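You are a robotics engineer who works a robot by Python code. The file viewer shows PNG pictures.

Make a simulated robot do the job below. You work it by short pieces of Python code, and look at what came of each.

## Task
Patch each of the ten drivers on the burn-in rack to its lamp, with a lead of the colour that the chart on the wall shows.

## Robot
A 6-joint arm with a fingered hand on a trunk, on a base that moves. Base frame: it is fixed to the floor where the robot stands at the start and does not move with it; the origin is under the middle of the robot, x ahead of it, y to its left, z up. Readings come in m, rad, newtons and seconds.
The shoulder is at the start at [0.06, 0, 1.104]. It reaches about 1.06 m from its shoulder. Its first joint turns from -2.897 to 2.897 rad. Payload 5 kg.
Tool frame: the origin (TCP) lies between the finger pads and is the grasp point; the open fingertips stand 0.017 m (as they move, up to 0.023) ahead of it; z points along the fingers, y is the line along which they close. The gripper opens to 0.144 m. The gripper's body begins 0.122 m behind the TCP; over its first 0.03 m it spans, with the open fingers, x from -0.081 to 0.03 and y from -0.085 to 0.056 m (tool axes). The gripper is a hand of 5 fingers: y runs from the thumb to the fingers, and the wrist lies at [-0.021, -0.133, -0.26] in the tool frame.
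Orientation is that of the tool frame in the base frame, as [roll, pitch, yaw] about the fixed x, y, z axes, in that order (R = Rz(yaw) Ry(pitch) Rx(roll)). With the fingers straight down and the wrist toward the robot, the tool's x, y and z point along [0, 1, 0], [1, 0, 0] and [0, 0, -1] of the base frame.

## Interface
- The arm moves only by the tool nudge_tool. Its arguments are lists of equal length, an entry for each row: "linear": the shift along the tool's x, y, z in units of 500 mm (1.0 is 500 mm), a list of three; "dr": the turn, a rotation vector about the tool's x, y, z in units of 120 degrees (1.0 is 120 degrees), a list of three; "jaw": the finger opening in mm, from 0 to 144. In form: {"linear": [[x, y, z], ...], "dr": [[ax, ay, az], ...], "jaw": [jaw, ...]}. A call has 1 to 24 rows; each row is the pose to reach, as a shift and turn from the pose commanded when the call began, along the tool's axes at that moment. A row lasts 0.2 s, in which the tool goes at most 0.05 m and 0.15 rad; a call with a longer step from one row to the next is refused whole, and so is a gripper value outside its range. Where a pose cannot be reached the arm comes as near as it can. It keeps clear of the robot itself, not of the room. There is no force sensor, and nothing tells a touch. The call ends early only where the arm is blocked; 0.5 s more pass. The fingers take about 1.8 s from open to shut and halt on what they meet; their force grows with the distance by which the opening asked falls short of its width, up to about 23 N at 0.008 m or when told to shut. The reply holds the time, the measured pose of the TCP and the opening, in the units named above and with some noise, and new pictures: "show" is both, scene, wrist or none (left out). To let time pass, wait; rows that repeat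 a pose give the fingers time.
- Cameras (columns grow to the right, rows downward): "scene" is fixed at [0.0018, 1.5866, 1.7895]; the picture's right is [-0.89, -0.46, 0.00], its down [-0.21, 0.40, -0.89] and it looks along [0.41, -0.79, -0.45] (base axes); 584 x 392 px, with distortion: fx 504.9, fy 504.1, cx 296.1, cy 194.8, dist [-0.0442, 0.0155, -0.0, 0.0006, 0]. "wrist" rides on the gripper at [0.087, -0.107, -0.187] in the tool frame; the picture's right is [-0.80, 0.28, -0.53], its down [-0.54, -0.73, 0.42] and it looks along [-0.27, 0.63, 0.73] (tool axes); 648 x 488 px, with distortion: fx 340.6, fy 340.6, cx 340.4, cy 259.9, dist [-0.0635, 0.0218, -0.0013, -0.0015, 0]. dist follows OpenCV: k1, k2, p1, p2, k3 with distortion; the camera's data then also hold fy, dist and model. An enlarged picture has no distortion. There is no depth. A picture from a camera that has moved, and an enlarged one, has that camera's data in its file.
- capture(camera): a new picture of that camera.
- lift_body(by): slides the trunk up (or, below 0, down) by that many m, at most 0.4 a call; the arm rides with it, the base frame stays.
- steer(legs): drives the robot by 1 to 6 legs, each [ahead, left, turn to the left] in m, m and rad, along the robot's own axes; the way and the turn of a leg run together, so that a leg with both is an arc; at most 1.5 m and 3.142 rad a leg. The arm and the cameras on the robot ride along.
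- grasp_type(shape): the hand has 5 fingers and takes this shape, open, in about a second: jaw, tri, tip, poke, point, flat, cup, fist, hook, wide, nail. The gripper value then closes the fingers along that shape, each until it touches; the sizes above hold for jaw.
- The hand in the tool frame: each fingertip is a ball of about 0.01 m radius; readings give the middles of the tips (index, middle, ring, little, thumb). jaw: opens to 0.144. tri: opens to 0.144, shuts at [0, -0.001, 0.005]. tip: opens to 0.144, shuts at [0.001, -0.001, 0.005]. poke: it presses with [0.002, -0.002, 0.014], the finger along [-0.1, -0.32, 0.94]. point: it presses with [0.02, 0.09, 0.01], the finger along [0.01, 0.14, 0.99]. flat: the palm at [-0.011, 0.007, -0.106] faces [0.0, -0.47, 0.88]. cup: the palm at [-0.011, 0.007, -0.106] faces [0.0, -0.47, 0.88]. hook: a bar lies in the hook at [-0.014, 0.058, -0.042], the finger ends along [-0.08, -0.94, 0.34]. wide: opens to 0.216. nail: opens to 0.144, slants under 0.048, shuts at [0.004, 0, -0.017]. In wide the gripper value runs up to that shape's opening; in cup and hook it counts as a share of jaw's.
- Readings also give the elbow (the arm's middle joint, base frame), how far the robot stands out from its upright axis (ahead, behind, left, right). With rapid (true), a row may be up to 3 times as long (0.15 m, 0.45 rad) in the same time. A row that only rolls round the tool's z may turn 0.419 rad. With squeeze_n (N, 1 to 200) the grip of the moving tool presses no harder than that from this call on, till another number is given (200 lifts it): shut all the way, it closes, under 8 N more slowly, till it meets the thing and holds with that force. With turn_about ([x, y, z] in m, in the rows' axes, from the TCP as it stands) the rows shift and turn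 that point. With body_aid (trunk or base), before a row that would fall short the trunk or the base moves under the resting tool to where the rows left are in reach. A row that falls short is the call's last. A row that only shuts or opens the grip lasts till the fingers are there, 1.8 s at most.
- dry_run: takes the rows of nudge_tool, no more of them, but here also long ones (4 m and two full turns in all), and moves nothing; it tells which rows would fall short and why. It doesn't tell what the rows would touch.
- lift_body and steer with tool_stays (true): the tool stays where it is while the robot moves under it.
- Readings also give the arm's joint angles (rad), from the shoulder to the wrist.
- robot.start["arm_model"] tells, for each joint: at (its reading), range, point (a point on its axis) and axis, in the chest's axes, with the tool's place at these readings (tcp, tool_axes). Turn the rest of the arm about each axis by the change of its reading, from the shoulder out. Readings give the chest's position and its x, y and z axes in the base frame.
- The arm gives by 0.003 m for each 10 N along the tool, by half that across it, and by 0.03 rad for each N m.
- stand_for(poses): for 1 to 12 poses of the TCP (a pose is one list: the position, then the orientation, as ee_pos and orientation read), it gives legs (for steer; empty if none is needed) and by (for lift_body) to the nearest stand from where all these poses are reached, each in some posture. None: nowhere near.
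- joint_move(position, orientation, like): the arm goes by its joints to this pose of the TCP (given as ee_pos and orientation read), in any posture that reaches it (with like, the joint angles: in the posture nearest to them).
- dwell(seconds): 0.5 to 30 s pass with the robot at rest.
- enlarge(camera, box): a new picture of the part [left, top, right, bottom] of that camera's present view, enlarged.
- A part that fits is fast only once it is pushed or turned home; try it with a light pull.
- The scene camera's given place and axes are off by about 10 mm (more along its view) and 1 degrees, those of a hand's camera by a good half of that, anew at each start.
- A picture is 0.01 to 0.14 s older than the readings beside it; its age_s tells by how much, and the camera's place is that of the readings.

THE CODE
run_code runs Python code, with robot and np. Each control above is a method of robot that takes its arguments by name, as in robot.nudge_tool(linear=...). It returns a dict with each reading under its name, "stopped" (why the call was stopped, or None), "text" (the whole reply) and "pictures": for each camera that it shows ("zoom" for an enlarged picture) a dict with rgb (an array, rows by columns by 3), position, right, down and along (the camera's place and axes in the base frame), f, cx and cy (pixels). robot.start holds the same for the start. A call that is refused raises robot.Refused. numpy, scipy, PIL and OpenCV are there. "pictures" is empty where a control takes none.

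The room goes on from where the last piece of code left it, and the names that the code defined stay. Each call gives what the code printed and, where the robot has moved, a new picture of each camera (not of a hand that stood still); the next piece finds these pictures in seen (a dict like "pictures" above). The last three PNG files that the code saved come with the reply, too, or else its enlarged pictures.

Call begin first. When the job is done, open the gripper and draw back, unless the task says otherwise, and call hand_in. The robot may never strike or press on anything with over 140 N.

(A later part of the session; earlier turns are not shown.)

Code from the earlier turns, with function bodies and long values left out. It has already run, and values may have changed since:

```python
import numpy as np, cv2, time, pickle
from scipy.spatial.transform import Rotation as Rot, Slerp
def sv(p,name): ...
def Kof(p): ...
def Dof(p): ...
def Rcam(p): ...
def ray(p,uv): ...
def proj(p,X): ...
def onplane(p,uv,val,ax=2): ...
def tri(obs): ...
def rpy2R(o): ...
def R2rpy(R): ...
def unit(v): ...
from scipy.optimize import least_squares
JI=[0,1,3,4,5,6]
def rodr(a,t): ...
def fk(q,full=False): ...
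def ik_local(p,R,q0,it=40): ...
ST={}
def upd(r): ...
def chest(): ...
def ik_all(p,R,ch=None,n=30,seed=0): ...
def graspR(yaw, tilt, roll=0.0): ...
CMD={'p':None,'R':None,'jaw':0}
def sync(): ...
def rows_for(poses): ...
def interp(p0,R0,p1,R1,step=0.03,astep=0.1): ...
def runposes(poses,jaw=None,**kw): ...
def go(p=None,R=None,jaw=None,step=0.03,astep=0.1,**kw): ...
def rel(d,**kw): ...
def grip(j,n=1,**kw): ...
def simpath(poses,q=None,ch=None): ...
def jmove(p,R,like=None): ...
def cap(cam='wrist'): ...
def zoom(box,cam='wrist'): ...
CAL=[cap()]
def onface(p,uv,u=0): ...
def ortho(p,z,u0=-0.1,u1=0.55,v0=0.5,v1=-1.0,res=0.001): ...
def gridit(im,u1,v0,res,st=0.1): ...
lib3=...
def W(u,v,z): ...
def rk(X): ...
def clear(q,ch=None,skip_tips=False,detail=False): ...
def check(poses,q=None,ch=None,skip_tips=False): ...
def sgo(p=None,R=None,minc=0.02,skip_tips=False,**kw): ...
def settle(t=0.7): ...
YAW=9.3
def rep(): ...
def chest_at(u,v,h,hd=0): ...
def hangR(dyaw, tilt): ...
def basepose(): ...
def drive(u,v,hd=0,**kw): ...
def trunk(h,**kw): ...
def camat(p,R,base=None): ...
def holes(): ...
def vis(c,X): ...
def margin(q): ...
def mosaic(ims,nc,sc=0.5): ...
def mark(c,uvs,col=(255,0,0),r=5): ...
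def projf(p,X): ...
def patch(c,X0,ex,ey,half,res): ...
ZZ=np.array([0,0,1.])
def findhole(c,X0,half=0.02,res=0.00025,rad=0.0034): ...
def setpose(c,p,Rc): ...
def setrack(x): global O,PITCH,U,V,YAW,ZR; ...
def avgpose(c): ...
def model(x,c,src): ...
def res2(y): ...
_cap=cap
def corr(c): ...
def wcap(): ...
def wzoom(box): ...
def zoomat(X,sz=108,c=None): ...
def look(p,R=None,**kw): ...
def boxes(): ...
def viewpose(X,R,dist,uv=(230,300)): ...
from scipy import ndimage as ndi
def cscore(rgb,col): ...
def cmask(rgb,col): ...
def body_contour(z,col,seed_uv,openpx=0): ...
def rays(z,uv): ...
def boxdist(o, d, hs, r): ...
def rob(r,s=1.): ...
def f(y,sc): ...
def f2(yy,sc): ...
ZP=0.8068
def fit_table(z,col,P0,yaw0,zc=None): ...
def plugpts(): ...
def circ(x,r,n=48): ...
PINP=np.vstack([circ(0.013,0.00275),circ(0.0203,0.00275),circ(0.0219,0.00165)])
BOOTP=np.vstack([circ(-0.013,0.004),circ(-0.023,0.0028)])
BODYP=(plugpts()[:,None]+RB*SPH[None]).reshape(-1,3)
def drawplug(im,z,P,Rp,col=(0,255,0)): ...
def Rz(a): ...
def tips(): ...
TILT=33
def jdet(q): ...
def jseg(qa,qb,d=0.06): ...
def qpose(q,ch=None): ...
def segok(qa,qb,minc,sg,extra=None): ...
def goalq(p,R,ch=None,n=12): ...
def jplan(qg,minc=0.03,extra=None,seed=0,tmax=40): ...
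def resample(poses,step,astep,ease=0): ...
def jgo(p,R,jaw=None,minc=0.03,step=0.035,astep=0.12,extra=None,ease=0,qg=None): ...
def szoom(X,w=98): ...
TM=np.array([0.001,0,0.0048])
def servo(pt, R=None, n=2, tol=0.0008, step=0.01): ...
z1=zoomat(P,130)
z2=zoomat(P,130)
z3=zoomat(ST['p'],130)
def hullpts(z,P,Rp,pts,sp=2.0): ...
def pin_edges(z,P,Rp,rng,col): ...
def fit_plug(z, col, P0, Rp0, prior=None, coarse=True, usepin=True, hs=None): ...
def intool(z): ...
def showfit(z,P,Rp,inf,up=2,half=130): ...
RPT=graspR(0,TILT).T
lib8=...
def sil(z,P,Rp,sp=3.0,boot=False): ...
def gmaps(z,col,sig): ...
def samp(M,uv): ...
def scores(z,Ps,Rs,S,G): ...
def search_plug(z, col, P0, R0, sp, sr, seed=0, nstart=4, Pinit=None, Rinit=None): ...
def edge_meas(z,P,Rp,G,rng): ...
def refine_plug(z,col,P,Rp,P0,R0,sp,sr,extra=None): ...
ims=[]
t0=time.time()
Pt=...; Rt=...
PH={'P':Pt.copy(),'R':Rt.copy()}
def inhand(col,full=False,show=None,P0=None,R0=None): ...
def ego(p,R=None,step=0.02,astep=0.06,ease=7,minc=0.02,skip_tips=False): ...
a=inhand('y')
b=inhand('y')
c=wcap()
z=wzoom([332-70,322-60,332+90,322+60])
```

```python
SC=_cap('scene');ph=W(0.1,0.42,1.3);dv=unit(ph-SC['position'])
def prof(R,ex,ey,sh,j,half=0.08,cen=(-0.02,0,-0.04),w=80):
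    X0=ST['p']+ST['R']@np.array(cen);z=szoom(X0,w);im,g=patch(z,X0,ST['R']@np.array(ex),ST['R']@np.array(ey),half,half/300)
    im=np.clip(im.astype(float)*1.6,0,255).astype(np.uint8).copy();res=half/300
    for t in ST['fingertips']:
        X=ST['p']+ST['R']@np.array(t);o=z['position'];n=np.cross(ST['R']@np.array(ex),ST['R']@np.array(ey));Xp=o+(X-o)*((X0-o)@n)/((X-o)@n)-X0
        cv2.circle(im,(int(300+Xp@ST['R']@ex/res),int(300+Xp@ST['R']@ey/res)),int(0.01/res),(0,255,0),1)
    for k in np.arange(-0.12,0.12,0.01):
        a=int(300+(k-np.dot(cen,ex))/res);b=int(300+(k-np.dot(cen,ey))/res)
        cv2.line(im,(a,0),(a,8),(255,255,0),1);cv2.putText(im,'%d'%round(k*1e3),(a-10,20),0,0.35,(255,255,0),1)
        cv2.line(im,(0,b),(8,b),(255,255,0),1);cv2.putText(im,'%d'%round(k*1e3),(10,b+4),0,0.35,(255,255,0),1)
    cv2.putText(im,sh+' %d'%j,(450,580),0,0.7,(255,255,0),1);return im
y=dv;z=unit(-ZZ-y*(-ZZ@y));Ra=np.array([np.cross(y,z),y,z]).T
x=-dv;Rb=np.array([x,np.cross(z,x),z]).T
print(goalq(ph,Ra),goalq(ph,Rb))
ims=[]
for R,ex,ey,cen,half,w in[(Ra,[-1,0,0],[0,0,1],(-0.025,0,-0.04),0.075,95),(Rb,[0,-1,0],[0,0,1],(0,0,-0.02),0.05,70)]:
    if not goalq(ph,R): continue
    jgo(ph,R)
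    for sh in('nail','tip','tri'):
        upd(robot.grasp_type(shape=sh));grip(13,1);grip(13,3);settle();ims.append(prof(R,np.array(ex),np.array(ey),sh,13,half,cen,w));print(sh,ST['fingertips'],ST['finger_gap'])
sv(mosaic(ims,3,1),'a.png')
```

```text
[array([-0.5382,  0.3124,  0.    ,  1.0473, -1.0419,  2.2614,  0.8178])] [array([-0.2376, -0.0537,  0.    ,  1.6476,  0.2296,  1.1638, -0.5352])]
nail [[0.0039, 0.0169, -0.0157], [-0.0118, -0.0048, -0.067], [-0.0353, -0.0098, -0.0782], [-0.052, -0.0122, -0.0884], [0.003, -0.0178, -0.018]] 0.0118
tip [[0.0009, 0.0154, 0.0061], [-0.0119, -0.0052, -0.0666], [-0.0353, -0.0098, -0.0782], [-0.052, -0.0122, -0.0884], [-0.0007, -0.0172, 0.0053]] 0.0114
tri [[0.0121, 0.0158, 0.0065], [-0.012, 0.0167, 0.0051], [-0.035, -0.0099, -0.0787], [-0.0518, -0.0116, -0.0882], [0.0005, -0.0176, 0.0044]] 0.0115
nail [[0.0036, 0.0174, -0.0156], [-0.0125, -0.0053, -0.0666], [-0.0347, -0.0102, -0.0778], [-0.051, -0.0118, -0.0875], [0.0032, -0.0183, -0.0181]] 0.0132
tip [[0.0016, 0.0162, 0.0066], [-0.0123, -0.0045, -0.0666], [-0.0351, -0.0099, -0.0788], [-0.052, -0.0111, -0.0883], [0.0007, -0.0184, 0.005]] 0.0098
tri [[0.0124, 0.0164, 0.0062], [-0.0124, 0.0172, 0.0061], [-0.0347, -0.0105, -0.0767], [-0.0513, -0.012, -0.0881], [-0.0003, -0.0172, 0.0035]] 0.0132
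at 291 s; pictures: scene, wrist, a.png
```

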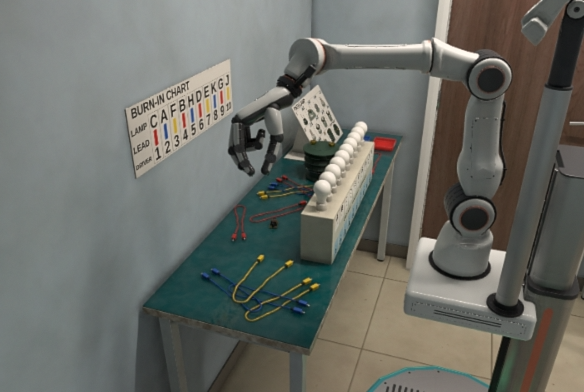

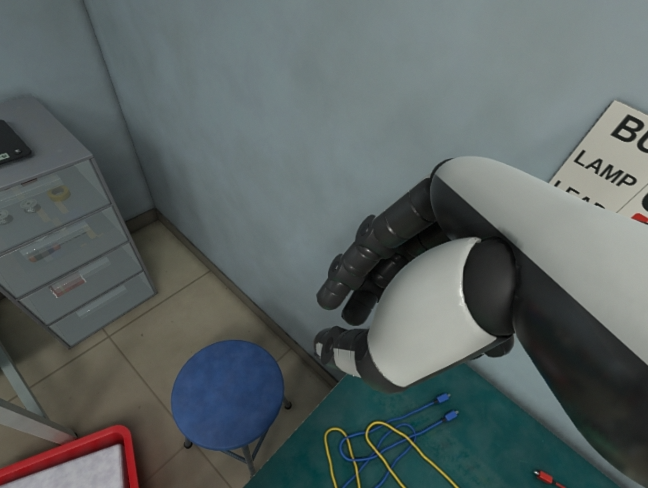

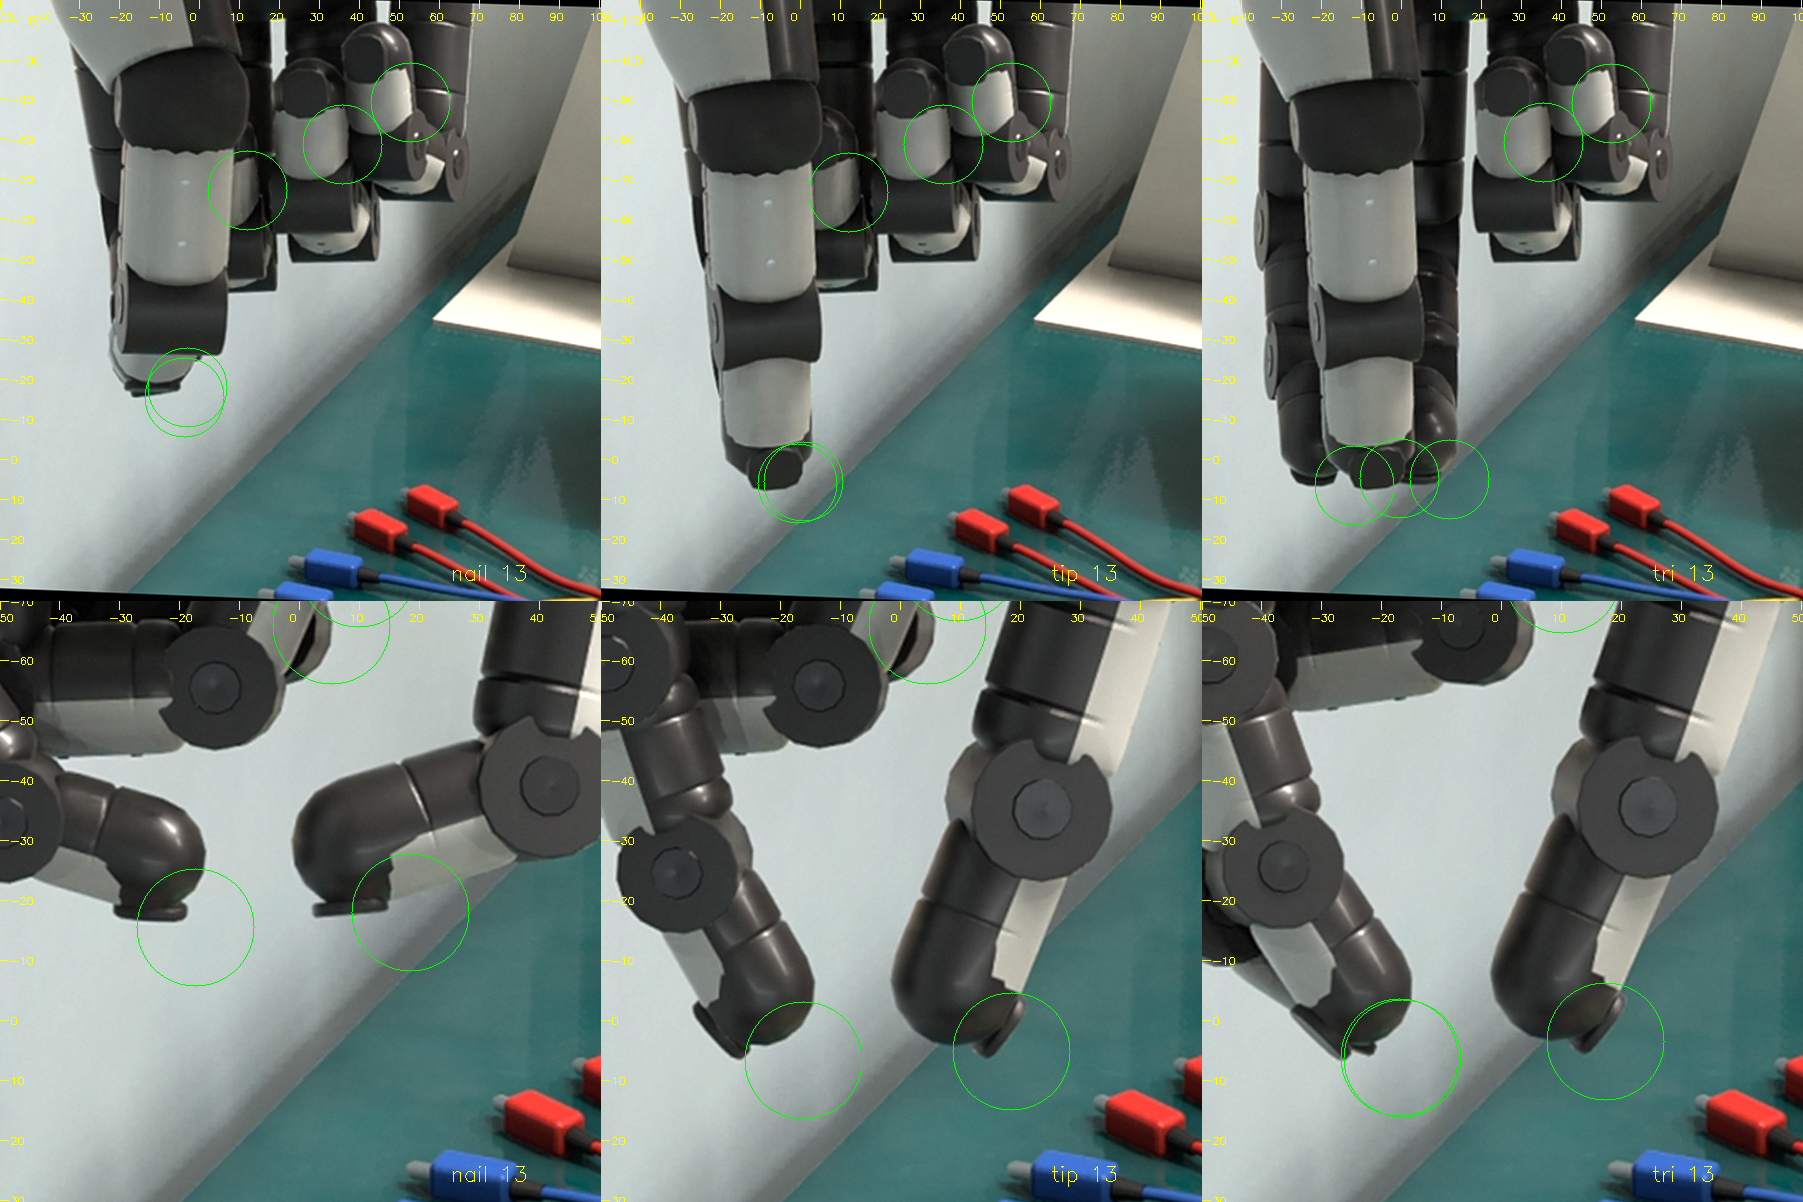

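```python
HS=np.array([[0,0.017,0.005,0.011],[0.005,0.04,-0.02,0.013],[0.008,0.052,-0.05,0.014],[0.012,0.045,-0.095,0.018],[0,-0.017,0.005,0.011],[0,-0.033,-0.025,0.014],[0.0,-0.045,-0.07,0.018],[0.005,-0.045,-0.105,0.026],
 [-0.017,0.03,-0.043,0.013],[-0.042,0.025,-0.05,0.013],[-0.064,0.02,-0.066,0.013],[-0.066,0.035,-0.11,0.016],[-0.03,0.04,-0.10,0.02],[-0.05,-0.01,-0.085,0.014],
 [-0.025,0.0,-0.13,0.045],[-0.022,-0.04,-0.16,0.042],[-0.021,-0.08,-0.195,0.04],[0.087,-0.107,-0.19,0.022],[0.04,-0.09,-0.19,0.018],[-0.021,-0.133,-0.26,0.06]])
exec(lib3[lib3.index('def clear'):lib3.index('def check')].replace('[0,3],0','[0,4],0').replace('(2,3,0.07),(3,4,0.06),(4,5,0.06)','(2,3,0.065),(3,4,0.05),(4,5,0.052)'))
for yw in(-90,-115):
  for bu,bv in [(-0.457,0.152),(-0.4,0.25),(-0.4,0.0)]:
    for t in (0,25):
        ch=chest_at(bu,bv,1.15);print(yw,bu,bv,t,[(q[JI].round(2).tolist(),round(float(margin(q)),2),clear(q,ch,True)[:2]) for q in ik_all(W(0.235,0.098,0.80),graspR(YAW+yw,t),ch,n=25)])
```

```text
-90 -0.457 0.152 0 []
-90 -0.457 0.152 25 []
-90 -0.4 0.25 0 [([0.18, 1.23, 0.87, -0.81, 2.07, 2.28], 0.72, (0.007, 'table')), ([0.18, 1.23, 0.87, -2.55, -2.07, 0.54], 0.31, (0.007, 'table'))]
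-90 -0.4 0.25 25 [([0.03, 1.25, 0.92, -2.83, -2.03, 0.89], 0.03, (0.0072, 'table'))]
-90 -0.4 0.0 0 [([-0.17, 1.22, 0.89, -0.6, 2.06, 2.59], 0.41, (0.007, 'table')), ([-0.17, 1.22, 0.89, -2.34, -2.06, 0.84], 0.52, (0.007, 'table'))]
-90 -0.4 0.0 25 [([-0.31, 1.42, 0.58, -2.37, -2.41, 1.39], 0.45, (0.0072, 'table'))]
-115 -0.457 0.152 0 []
-115 -0.457 0.152 25 []
-115 -0.4 0.25 0 [([0.26, 1.27, 0.79, -2.3, -2.13, 0.89], 0.56, (0.007, 'table'))]
-115 -0.4 0.25 25 [([0.12, 1.55, 0.33, -2.17, -2.67, 1.58], 0.19, (0.0072, 'table'))]
-115 -0.4 0.0 0 [([-0.09, 1.18, 0.97, -2.22, -1.92, 1.05], 0.65, (0.007, 'table')), ([-0.09, 1.18, 0.97, -0.31, 1.92, 2.95], 0.05, (0.007, 'table'))]
-115 -0.4 0.0 25 []
at 291 s; pictures: none, as the robot has not moved
```

```python
upd(robot.grasp_type(shape='nail'));grip(24,1)
jgo(W(0.1,0.25,1.25),graspR(YAW,10))
print(drive(-0.39,0.05))
def locate(col,P0,yaw0,c=None,sp=0.004):
    c=c or wcap();z=zoomat(P0,108,c);ct=body_contour(z,col,projf(z,P0));P1=onplane(z,ct[0].mean(0),ZP)
    if np.linalg.norm(P1-P0)>0.012: P1=np.array(P0)
    R0=Rz(yaw0);s_p=[sp,sp,0.0008];s_r=[.03,.04,.2]
    P,Rp,sc=search_plug(z,col,P1,R0,s_p,s_r,nstart=3);P,Rp,inf=refine_plug(z,col,P,Rp,P1,R0,s_p,s_r)
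    e=np.degrees(R2rpy(Rp));print('locate',round(sc),rk(P),e.round(1),'yaw rel',round(e[2]-YAW,1),inf['inl'],inf['n'])
    return P,e[2],showfit(z,P,Rp,inf,1,130)
P=W(0.236,0.098,ZP);yw=YAW-91
def hoverpose(P,yw,tilt,up=0.06,back=0.035): return P+np.array([0,0,up])-Rz(yw)[:,0]*back,graspR(yw,tilt)
jgo(*hoverpose(P,yw,0,0.07,0.02));settle();P,yw,im=locate('y',P,yw);sv(im,'a.png')
```

```text
(array([-0.387 ,  0.0521]), np.float64(-0.4057191076807163))
locate 140 [0.2358 0.1022 0.8064] [  1.9  -0.3 -88.7] yaw rel -97.0 234 246
at 304 s; pictures: scene, wrist, a.png
```

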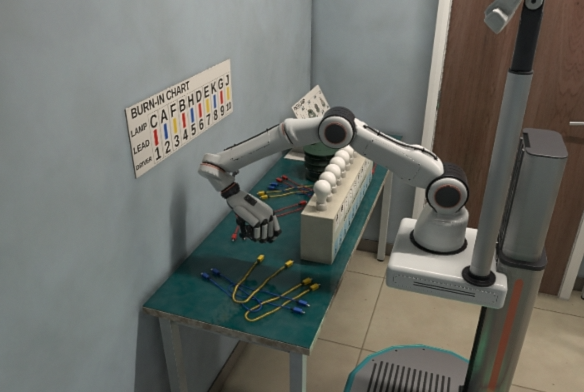

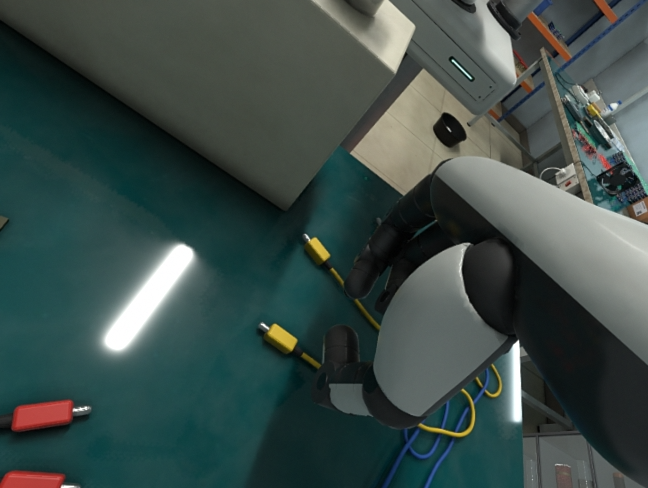

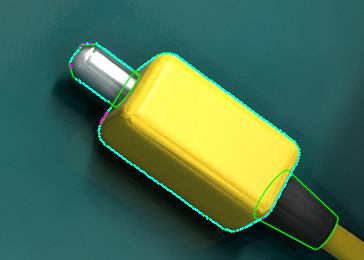

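```python
c=wcap();print('black bin',rk(onplane(c,(450,140),0)))
TMS={'tip':np.array([0.001,0,0.0055]),'nail':np.array([0.0035,0,-0.017])}
def setgrip(shape,tilt):
    global TM,RPT,TILT
    TM=TMS[shape];TILT=tilt;RPT=graspR(0,tilt).T
def inhand(col,full=False,off=(0.0,0.0,-0.005),sp=(.004,.003,.003),sr=(.2,.2,.15),q=False):
    uv=projf(intool(CAL[0]),TM+RPT@np.array(off)+RPT[:,0]*0.003);zt=intool(wzoom([uv[0]-54,uv[1]-41,uv[0]+54,uv[1]+40.3]))
    P0=TM+RPT@np.array(off);R0=RPT
    if full: Pt,Rt,sc=search_plug(zt,col,P0,R0,sp,sr)
    else: Pt,Rt,sc=search_plug(zt,col,P0,R0,sp,sr,nstart=2,Pinit=PH['P'],Rinit=PH['R'])
    Pt,Rt,inf=refine_plug(zt,col,Pt,Rt,P0,R0,sp,sr);PH.update(P=Pt,R=Rt,im=showfit(zt,Pt,Rt,inf),z=zt,sc=sc,inl=inf['inl'])
    a,b=tips()
    if not q: print('inhand',round(sc),(RPT.T@(Pt-TM)*1e3).round(1),np.degrees(Rot.from_matrix(RPT.T@Rt).as_rotvec()).round(1),'tip',(RPT.T@(Pt+Rt[:,0]*0.0219-TM)*1e3).round(1),inf['inl'],inf['n'],round(inf['rms'],2),'gap',ST['finger_gap'],(RPT.T@(a-TM)*1e3).round(1),(RPT.T@(b-TM)*1e3).round(1))
    return PH['im']
setgrip('nail',0);Rg=graspR(yw,0);G=np.r_[P[:2],0.8005+0.0105]-Rg@TM
sgo(G+[0,0,0.03],Rg,minc=0.005,skip_tips=True);go(G+[0,0,0.008],step=0.008);print(servo(G+[0,0,0.008]));ims=[]
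for dz in(-0.005,-0.003,-0.002):
    rel([0,0,dz]);settle();ims.append(inhand('y',True));print(wcap()['ap']-G)
sv(mosaic(ims,2,0.8),'a.png')
```

```text
black bin [-2.1595  0.94    0.    ]
[-0.0005 -0.0005 -0.0008]
inhand 115 [ 1.3  3.  -4.9] [ 1.2 -0.2  0.3] tip [23.2  3.1 -4.8] 218 238 0.31 gap 0.0245 [  0.8 -23.2  -0.5] [-1.1 23.5 -0.1]
[-0.001   0.0004  0.0018]
inhand 118 [ 0.8  2.8 -3.1] [ 1.2 -0.2  0.4] tip [22.7  2.9 -3. ] 222 243 0.37 gap 0.0247 [ -0.1 -21.7  -1.1] [-1.1 23.5 -0.1]
[-0.0009 -0.001   0.0005]
inhand 123 [ 0.8  2.9 -2.8] [1.1 0.1 0.3] tip [22.7  3.  -2.8] 225 242 0.35 gap 0.0249 [ -0.1 -21.7  -1.1] [-0.5 22.9  1.2]
[-0.0011 -0.0008  0.    ]
at 312 s; pictures: scene, wrist, a.png
```

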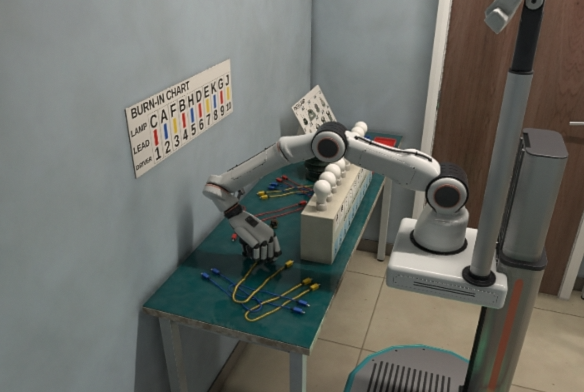

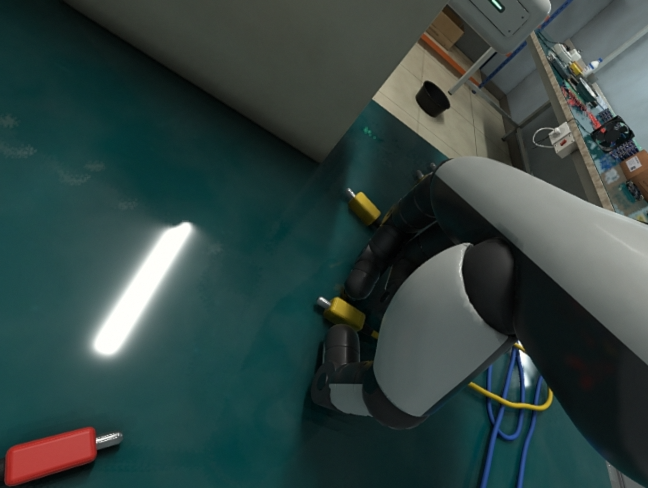

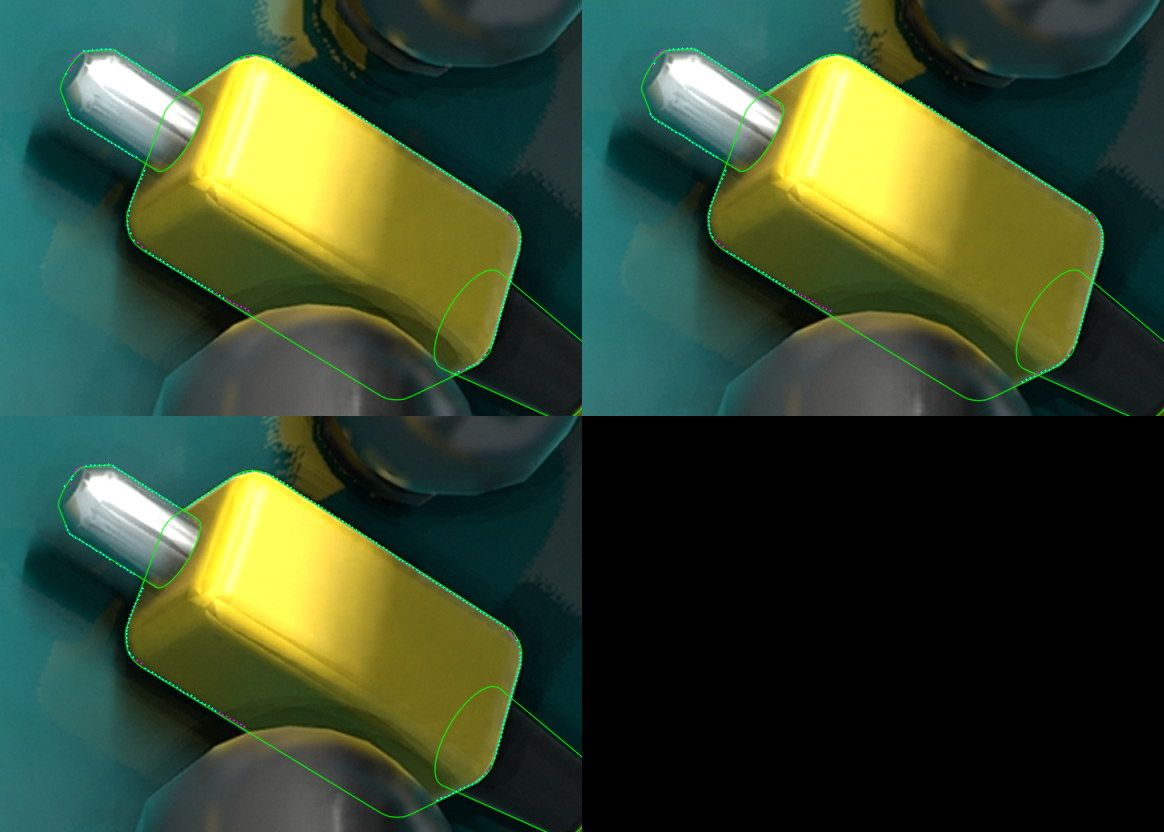

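```python
ims=[]
go(CMD['p']+[0,0,0.001]-Rg[:,1]*0.002)
grip(0,1,squeeze_n=5);grip(0,3);settle();ims.append(inhand('y',True))
rel([0,0,0.02],step=0.005);settle();ims.append(inhand('y'))
settle(10);ims.append(inhand('y'))
grip(0,3,squeeze_n=200);settle();ims.append(inhand('y'))
settle(15);ims.append(inhand('y'))
settle(15);ims.append(inhand('y'))
sv(mosaic(ims,3,0.7),'a.png')
```

```text
inhand 89 [ 0.8  2.  -1.9] [3.2 0.5 1.8] tip [22.7  2.6 -2.1] 183 207 0.27 gap 0.0097 [  0.6 -12.5   0. ] [-0.8 17.4  0.6]
inhand 105 [ 0.8  2.1 -2.3] [5.5 0.6 2.5] tip [22.7  3.1 -2.5] 180 195 0.27 gap 0.0093 [  1.3 -13.3  -0.8] [-0.8 17.4  0.6]
inhand 101 [ 0.8  1.9 -3.1] [0.7 0.6 0.3] tip [22.7  2.  -3.3] 173 185 0.28 gap 0.0082 [  1.3 -13.3  -0.8] [-0.5 17.2  0.1]
inhand 99 [ 1.   1.5 -3. ] [3.3 0.5 1.3] tip [22.9  2.  -3.1] 166 174 0.31 gap 0.0068 [  1.3 -13.3  -0.8] [-1.  16.4  0.7]
inhand 98 [ 1.2  1.7 -2.8] [ 2.6  0.  -0.1] tip [23.1  1.7 -2.8] 161 169 0.25 gap 0.0069 [  1.2 -11.7  -1.5] [-0.3 16.2  0. ]
inhand 101 [ 1.   1.7 -2.9] [3.3 0.3 1.5] tip [22.9  2.3 -3. ] 168 177 0.25 gap 0.0064 [  1.9 -13.8  -1.4] [-0.8 16.   0. ]
at 359 s; pictures: scene, wrist, a.png
```

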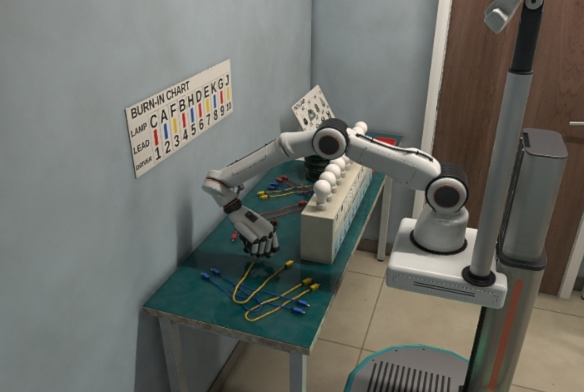

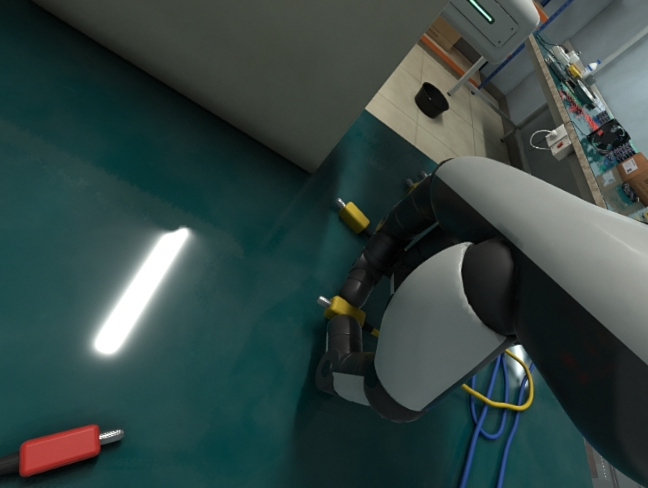

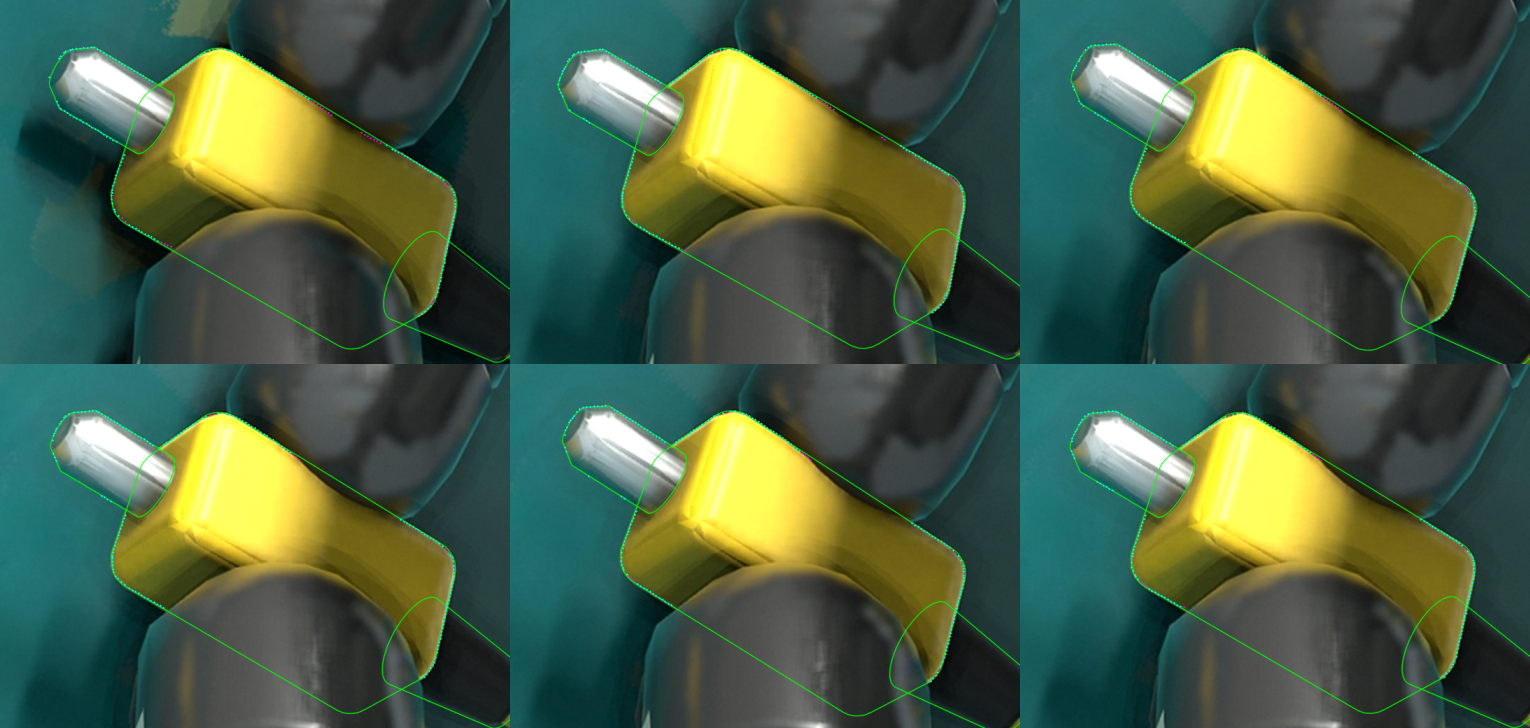

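```python
def place(Pd,yawd,slow=0.004):
    # put the held plug down flat at Pd with base yaw yawd
    R=graspR(yawd,TILT);Gp=np.r_[Pd[:2],ZP]-R@PH['P']
    go(Gp+[0,0,0.008],R,step=0.01);servo(Gp+[0,0,0.008]);rel([0,0,-0.0075],step=slow);grip(24,1);grip(24,2);rel([0,0,0.04],step=0.01)
ego(CMD['p']+[0,0,0.03],minc=0.005)
ego(W(0.27,0.14,0.85),graspR(YAW-15,0),minc=0.005);inhand('y')
place(W(0.27,0.14,0),YAW-15)
P=W(0.27,0.14,ZP);yw=YAW-15
setgrip('nail',24)
sgo(*hoverpose(P,yw,24,0.06,0.03),minc=0.005);settle();P,yw,im=locate('y',P,yw);sv(im,'a.png');print(ST['q'])
```

```text
Traceback (most recent call last):
  File "code40", line 5, in <module>
    ego(CMD['p']+[0,0,0.03],minc=0.005)
    ~~~^^^^^^^^^^^^^^^^^^^^^^^^^^^^^^^^
  File "code33", line 12, in ego
    s=check(poses,skip_tips=skip_tips);assert s['err']<1e-3 and s['jump']<0.4 and s['clear'][0]>minc,s
                                              ^^^^^^^^^^^^^^^^^^^^^^^^^^^^^^^^^^^^^^^^^^^^^^^^^^^^^^
AssertionError: {'q': array([-0.0937,  1.0728,  0.    ,  1.0327, -0.5624,  2.0532,  2.6333]), 'err': 0.0, 'jump': 0.01, 'margin': 0.35, 'clear': (-0.0021, 'table', 0)}
at 359 s; pictures: none, as the robot has not moved
```

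```python
HS[0]=[0.0035,0.017,-0.017,0.011];HS[1]=[0.005,0.048,-0.024,0.012];HS[2]=[0.008,0.058,-0.05,0.014];HS[4]=[0.0035,-0.017,-0.017,0.011];HS[5]=[0.003,-0.05,-0.028,0.013];HS[6]=[0,-0.052,-0.07,0.018]
ego(CMD['p']+[0,0,0.03],minc=0.005)
ego(W(0.27,0.14,0.845),graspR(YAW-15,0),minc=0.005);inhand('y')
place(W(0.27,0.14,0),YAW-15)
P=W(0.27,0.14,ZP);yw=YAW-15
setgrip('nail',24)
sgo(*hoverpose(P,yw,24,0.05,0.02),minc=0.005);settle();P,yw,im=locate('y',P,yw);sv(im,'a.png');print(ST['q'])
```

```text
inhand 120 [ 0.9  1.3 -3.8] [ 1.3  0.5 -0.7] tip [22.8  1.  -4. ] 174 198 0.25 gap 0.0065 [  1.7 -11.5  -1.1] [ 0.2 15.3 -0.5]
locate 129 [0.2735 0.1304 0.8072] [  0.9  -0.6 -39. ] yaw rel -47.3 227 229
[-0.485  0.73   0.     1.733 -1.203  1.283  2.662]
at 378 s; pictures: scene, wrist, a.png
```

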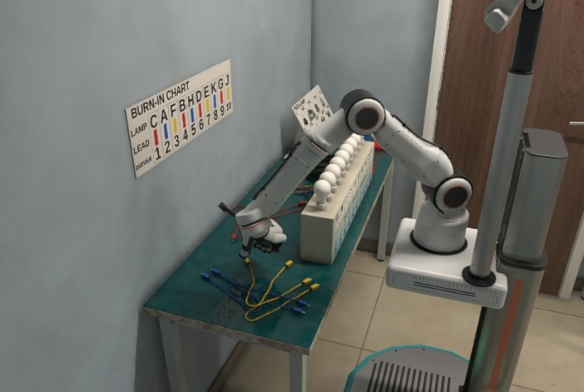

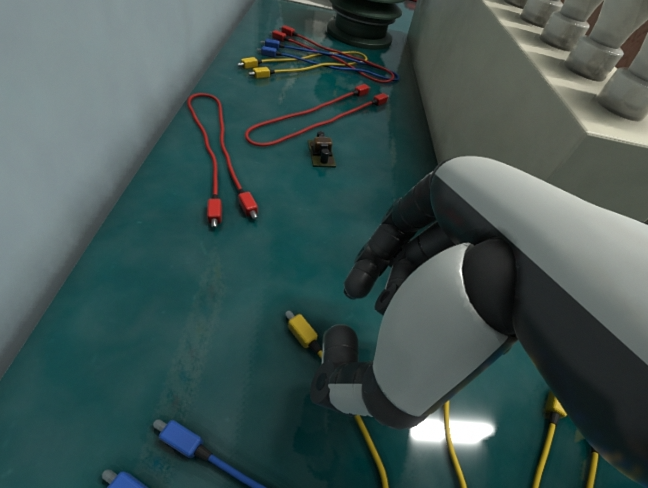

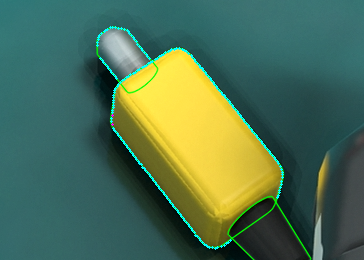

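```python
def descend(col,P,yw,fwd=0.002,lat=0.0,verbose=True):
    Rg=graspR(yw,TILT);pin=Rz(yw)[:,0];G=np.r_[P[:2],0.8005+0.0105]-Rg@TM-pin*fwd-Rg[:,1]*lat
    sgo(G+[0,0,0.028],Rg,minc=0.002,skip_tips=True);go(G+[0,0,0.009],step=0.008);settle()
    ims=[inhand(col,True,off=(fwd,lat,-0.012),sp=(.003,.003,.003),sr=(.06,.05,.1))]
    d=RPT.T@(PH['P']-TM)-[fwd,lat+0.001,0];Rw=Rg@RPT
    mv=Rw@np.array([d[0],d[1],0]);h=-d[2]
    rel(mv+[0,0,-(h-0.0065)*0.7]);rel([0,0,-(h-0.0065)*0.3-0.005],step=0.003);settle()
    ims.append(inhand(col,True,off=(fwd,lat+0.001,-0.004),sp=(.003,.003,.003),sr=(.06,.05,.1)))
    return ims
ims=descend('y',P,yw)
rel([0,0,-0.0015]);settle();ims.append(inhand('y'))
grip(0,1,squeeze_n=5);grip(0,3);settle();ims.append(inhand('y',True))
rel([0,0,0.02],step=0.005);settle();ims.append(inhand('y'))
grip(0,3,squeeze_n=200);settle();inhand('y')
settle(15);inhand('y')
settle(15);ims.append(inhand('y'))
sv(mosaic(ims,3,0.7),'a.png')
```

```text
inhand 146 [  0.9   2.3 -10.4] [ 3.1 -0.7  0.1] tip [ 22.8   2.3 -10.2] 235 256 0.2 gap 0.0253 [  0.4 -22.8  -1. ] [-0.5 24.3  0.7]
inhand 162 [ 2.6  0.6 -3.6] [ 1.7 -0.8  0.2] tip [24.5  0.7 -3.3] 269 291 0.23 gap 0.0243 [ -0.9 -21.8  -0.9] [-1.3 22.9  0.4]
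inhand 155 [ 2.7  0.7 -4. ] [ 3.  -0.9  0.3] tip [24.6  0.8 -3.6] 257 279 0.21 gap 0.0234 [ -0.9 -21.8  -0.9] [-1.3 22.9  0.4]
inhand 121 [ 2.8  2.3 -2.8] [ 5.6 -0.9  0.6] tip [24.7  2.5 -2.4] 200 233 0.2 gap 0.0094 [  2.1 -13.1   0.3] [ 0.8 18.2  1.2]
inhand 112 [ 2.8  2.2 -3.1] [ 6.3 -1.1  0.3] tip [24.7  2.3 -2.7] 202 233 0.21 gap 0.0089 [  0.7 -13.4  -1.3] [ 0.8 18.2  1.2]
inhand 118 [ 3.   2.1 -2.8] [ 4.1 -1.4  3.3] tip [24.8  3.3 -2.3] 196 223 0.22 gap 0.0079 [  1.6 -12.2   0.2] [-0.1 16.8  1.3]
inhand 117 [ 3.3  2.  -3.1] [ 3.8 -1.3  1.7] tip [25.2  2.7 -2.6] 193 218 0.22 gap 0.007 [  1.6 -12.2   0.2] [-0.1 16.8  1.3]
inhand 116 [ 3.8  2.1 -3.1] [ 4.4 -1.6 -0.5] tip [25.7  1.9 -2.5] 188 217 0.21 gap 0.0067 [  1.6 -12.2   0.2] [ 1.4 17.1  1.2]
at 421 s; pictures: scene, wrist, a.png
```

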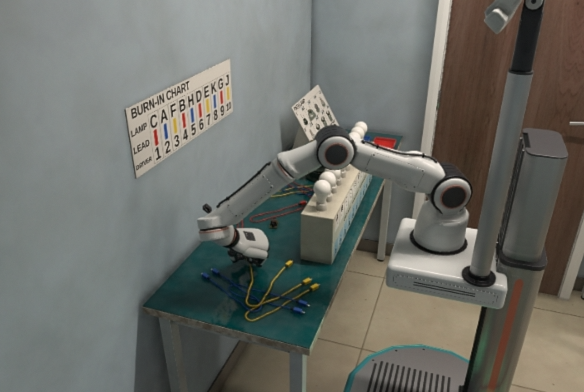

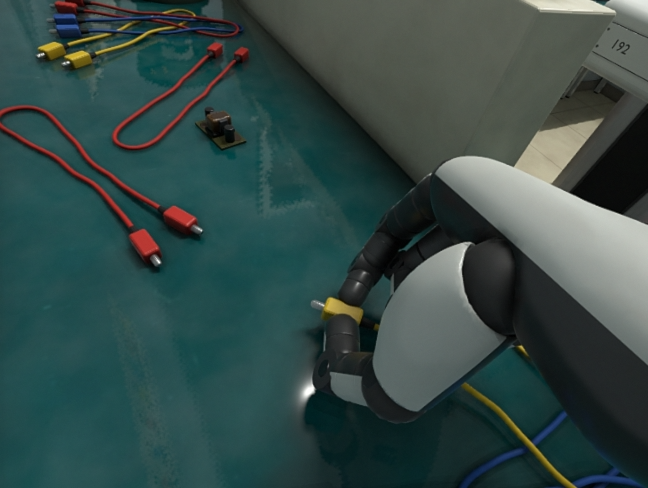

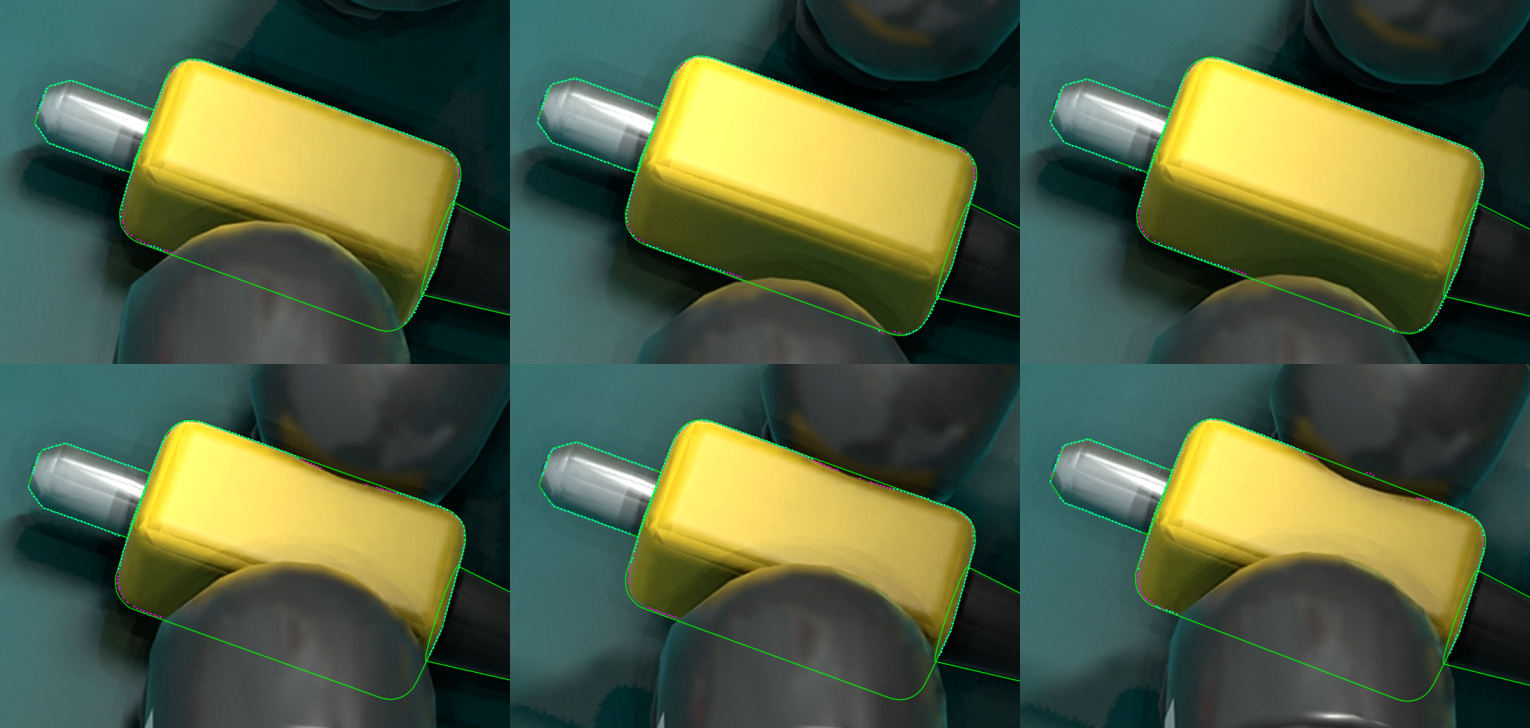

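```python
ims=[]
ego(W(0.24,0.16,1.02),graspR(YAW-25,24),minc=0.005);settle(1);ims.append(inhand('y'));s1=_cap('scene')
ego(W(0.2,0.2,1.22),graspR(YAW-15,30));settle(1);ims.append(inhand('y'));s2=_cap('scene')
sv(mosaic(ims+[s1,s2],2,0.9),'a.png')
```

```text
inhand 122 [ 3.7  2.1 -2.5] [ 1.4 -2.1  0.5] tip [25.5  2.2 -1.7] 175 195 0.22 gap 0.0075 [  1.5 -13.   -1.5] [ 0.7 15.8  1.4]
inhand 135 [ 3.5  2.1 -2.7] [ 2.1 -2.4 -0.7] tip [25.3  1.9 -1.7] 201 218 0.19 gap 0.0069 [  1.5 -13.   -1.5] [ 0.7 15.8  1.4]
at 431 s; pictures: scene, wrist, a.png
```

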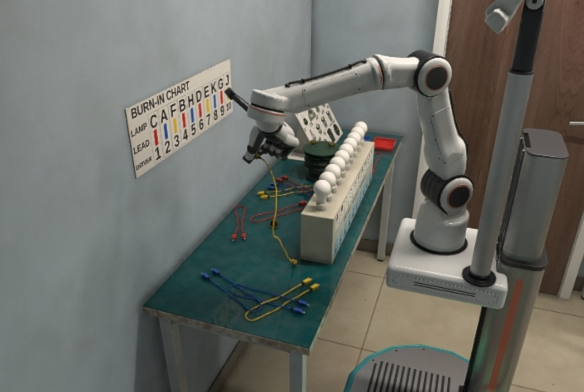

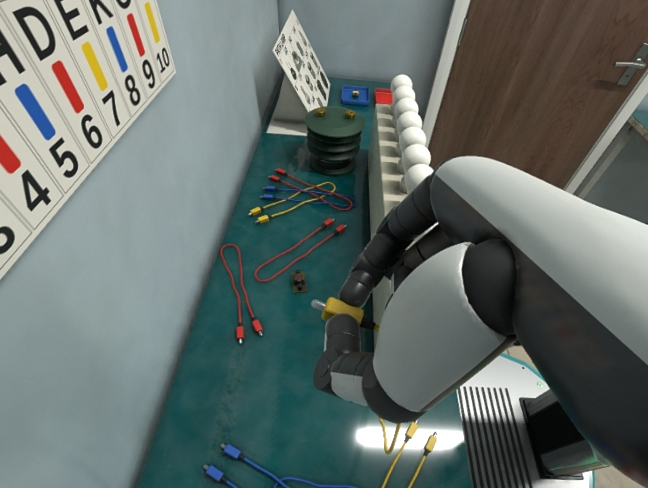

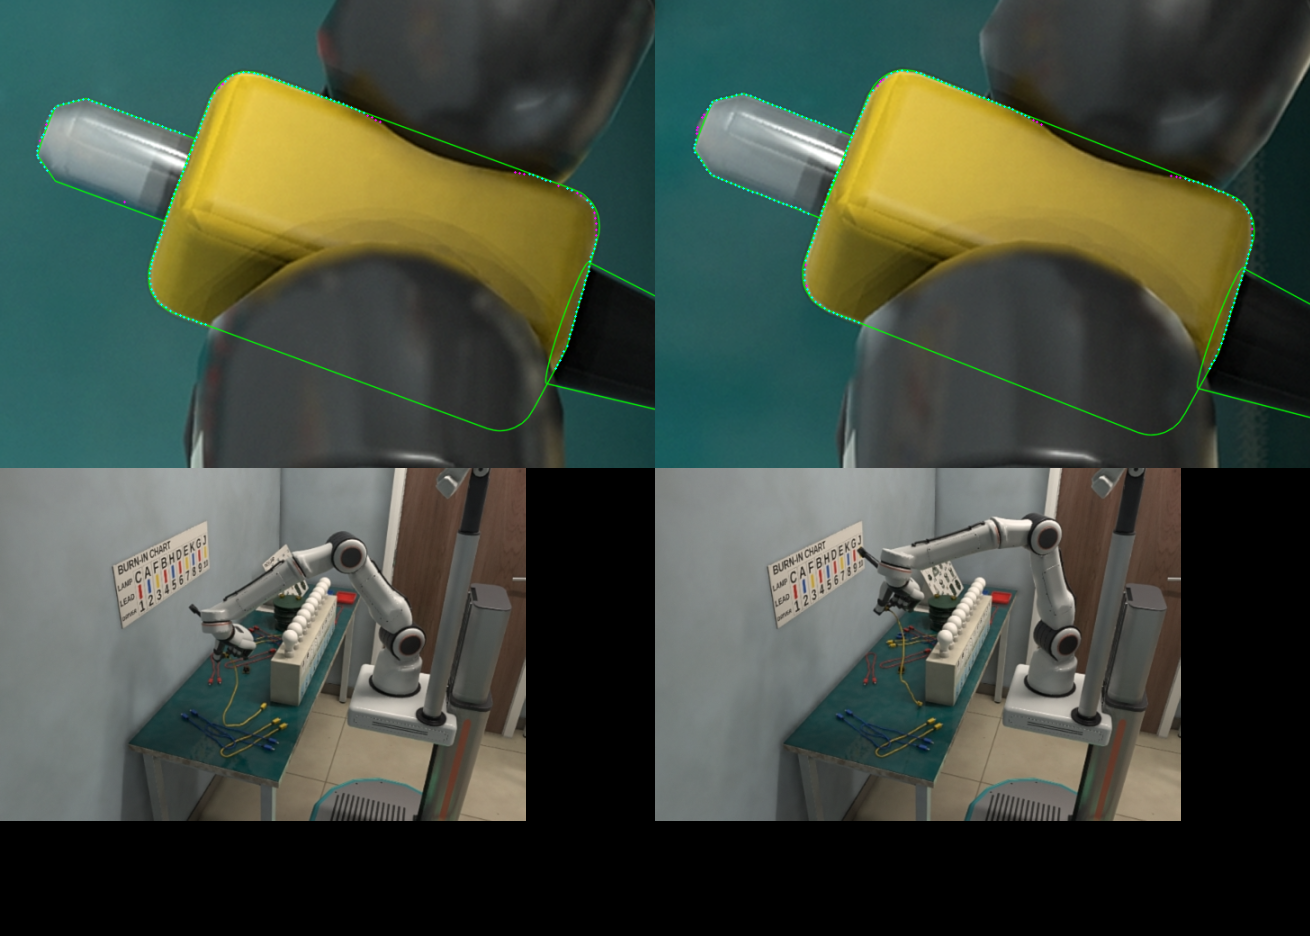

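```python
ego(W(0.19,0.17,1.42),graspR(YAW-10,35));settle(1);a=inhand('y')
ims=[]
for k in range(4):
    ims.append(szoom(W(0.13,0.15,0.92),98));settle(0.5)
sv(mosaic(ims,2,0.9),'a.png');print(ST['q'])
```

```text
inhand 129 [ 3.3  2.4 -2.4] [ 1.5 -2.6  1.1] tip [25.2  2.8 -1.3] 171 193 0.26 gap 0.007 [  1.5 -13.   -1.5] [ 0.7 15.7  1.3]
[-0.642  0.112  0.     1.236 -1.747  2.335  1.497]
at 444 s; pictures: scene, wrist, a.png
```

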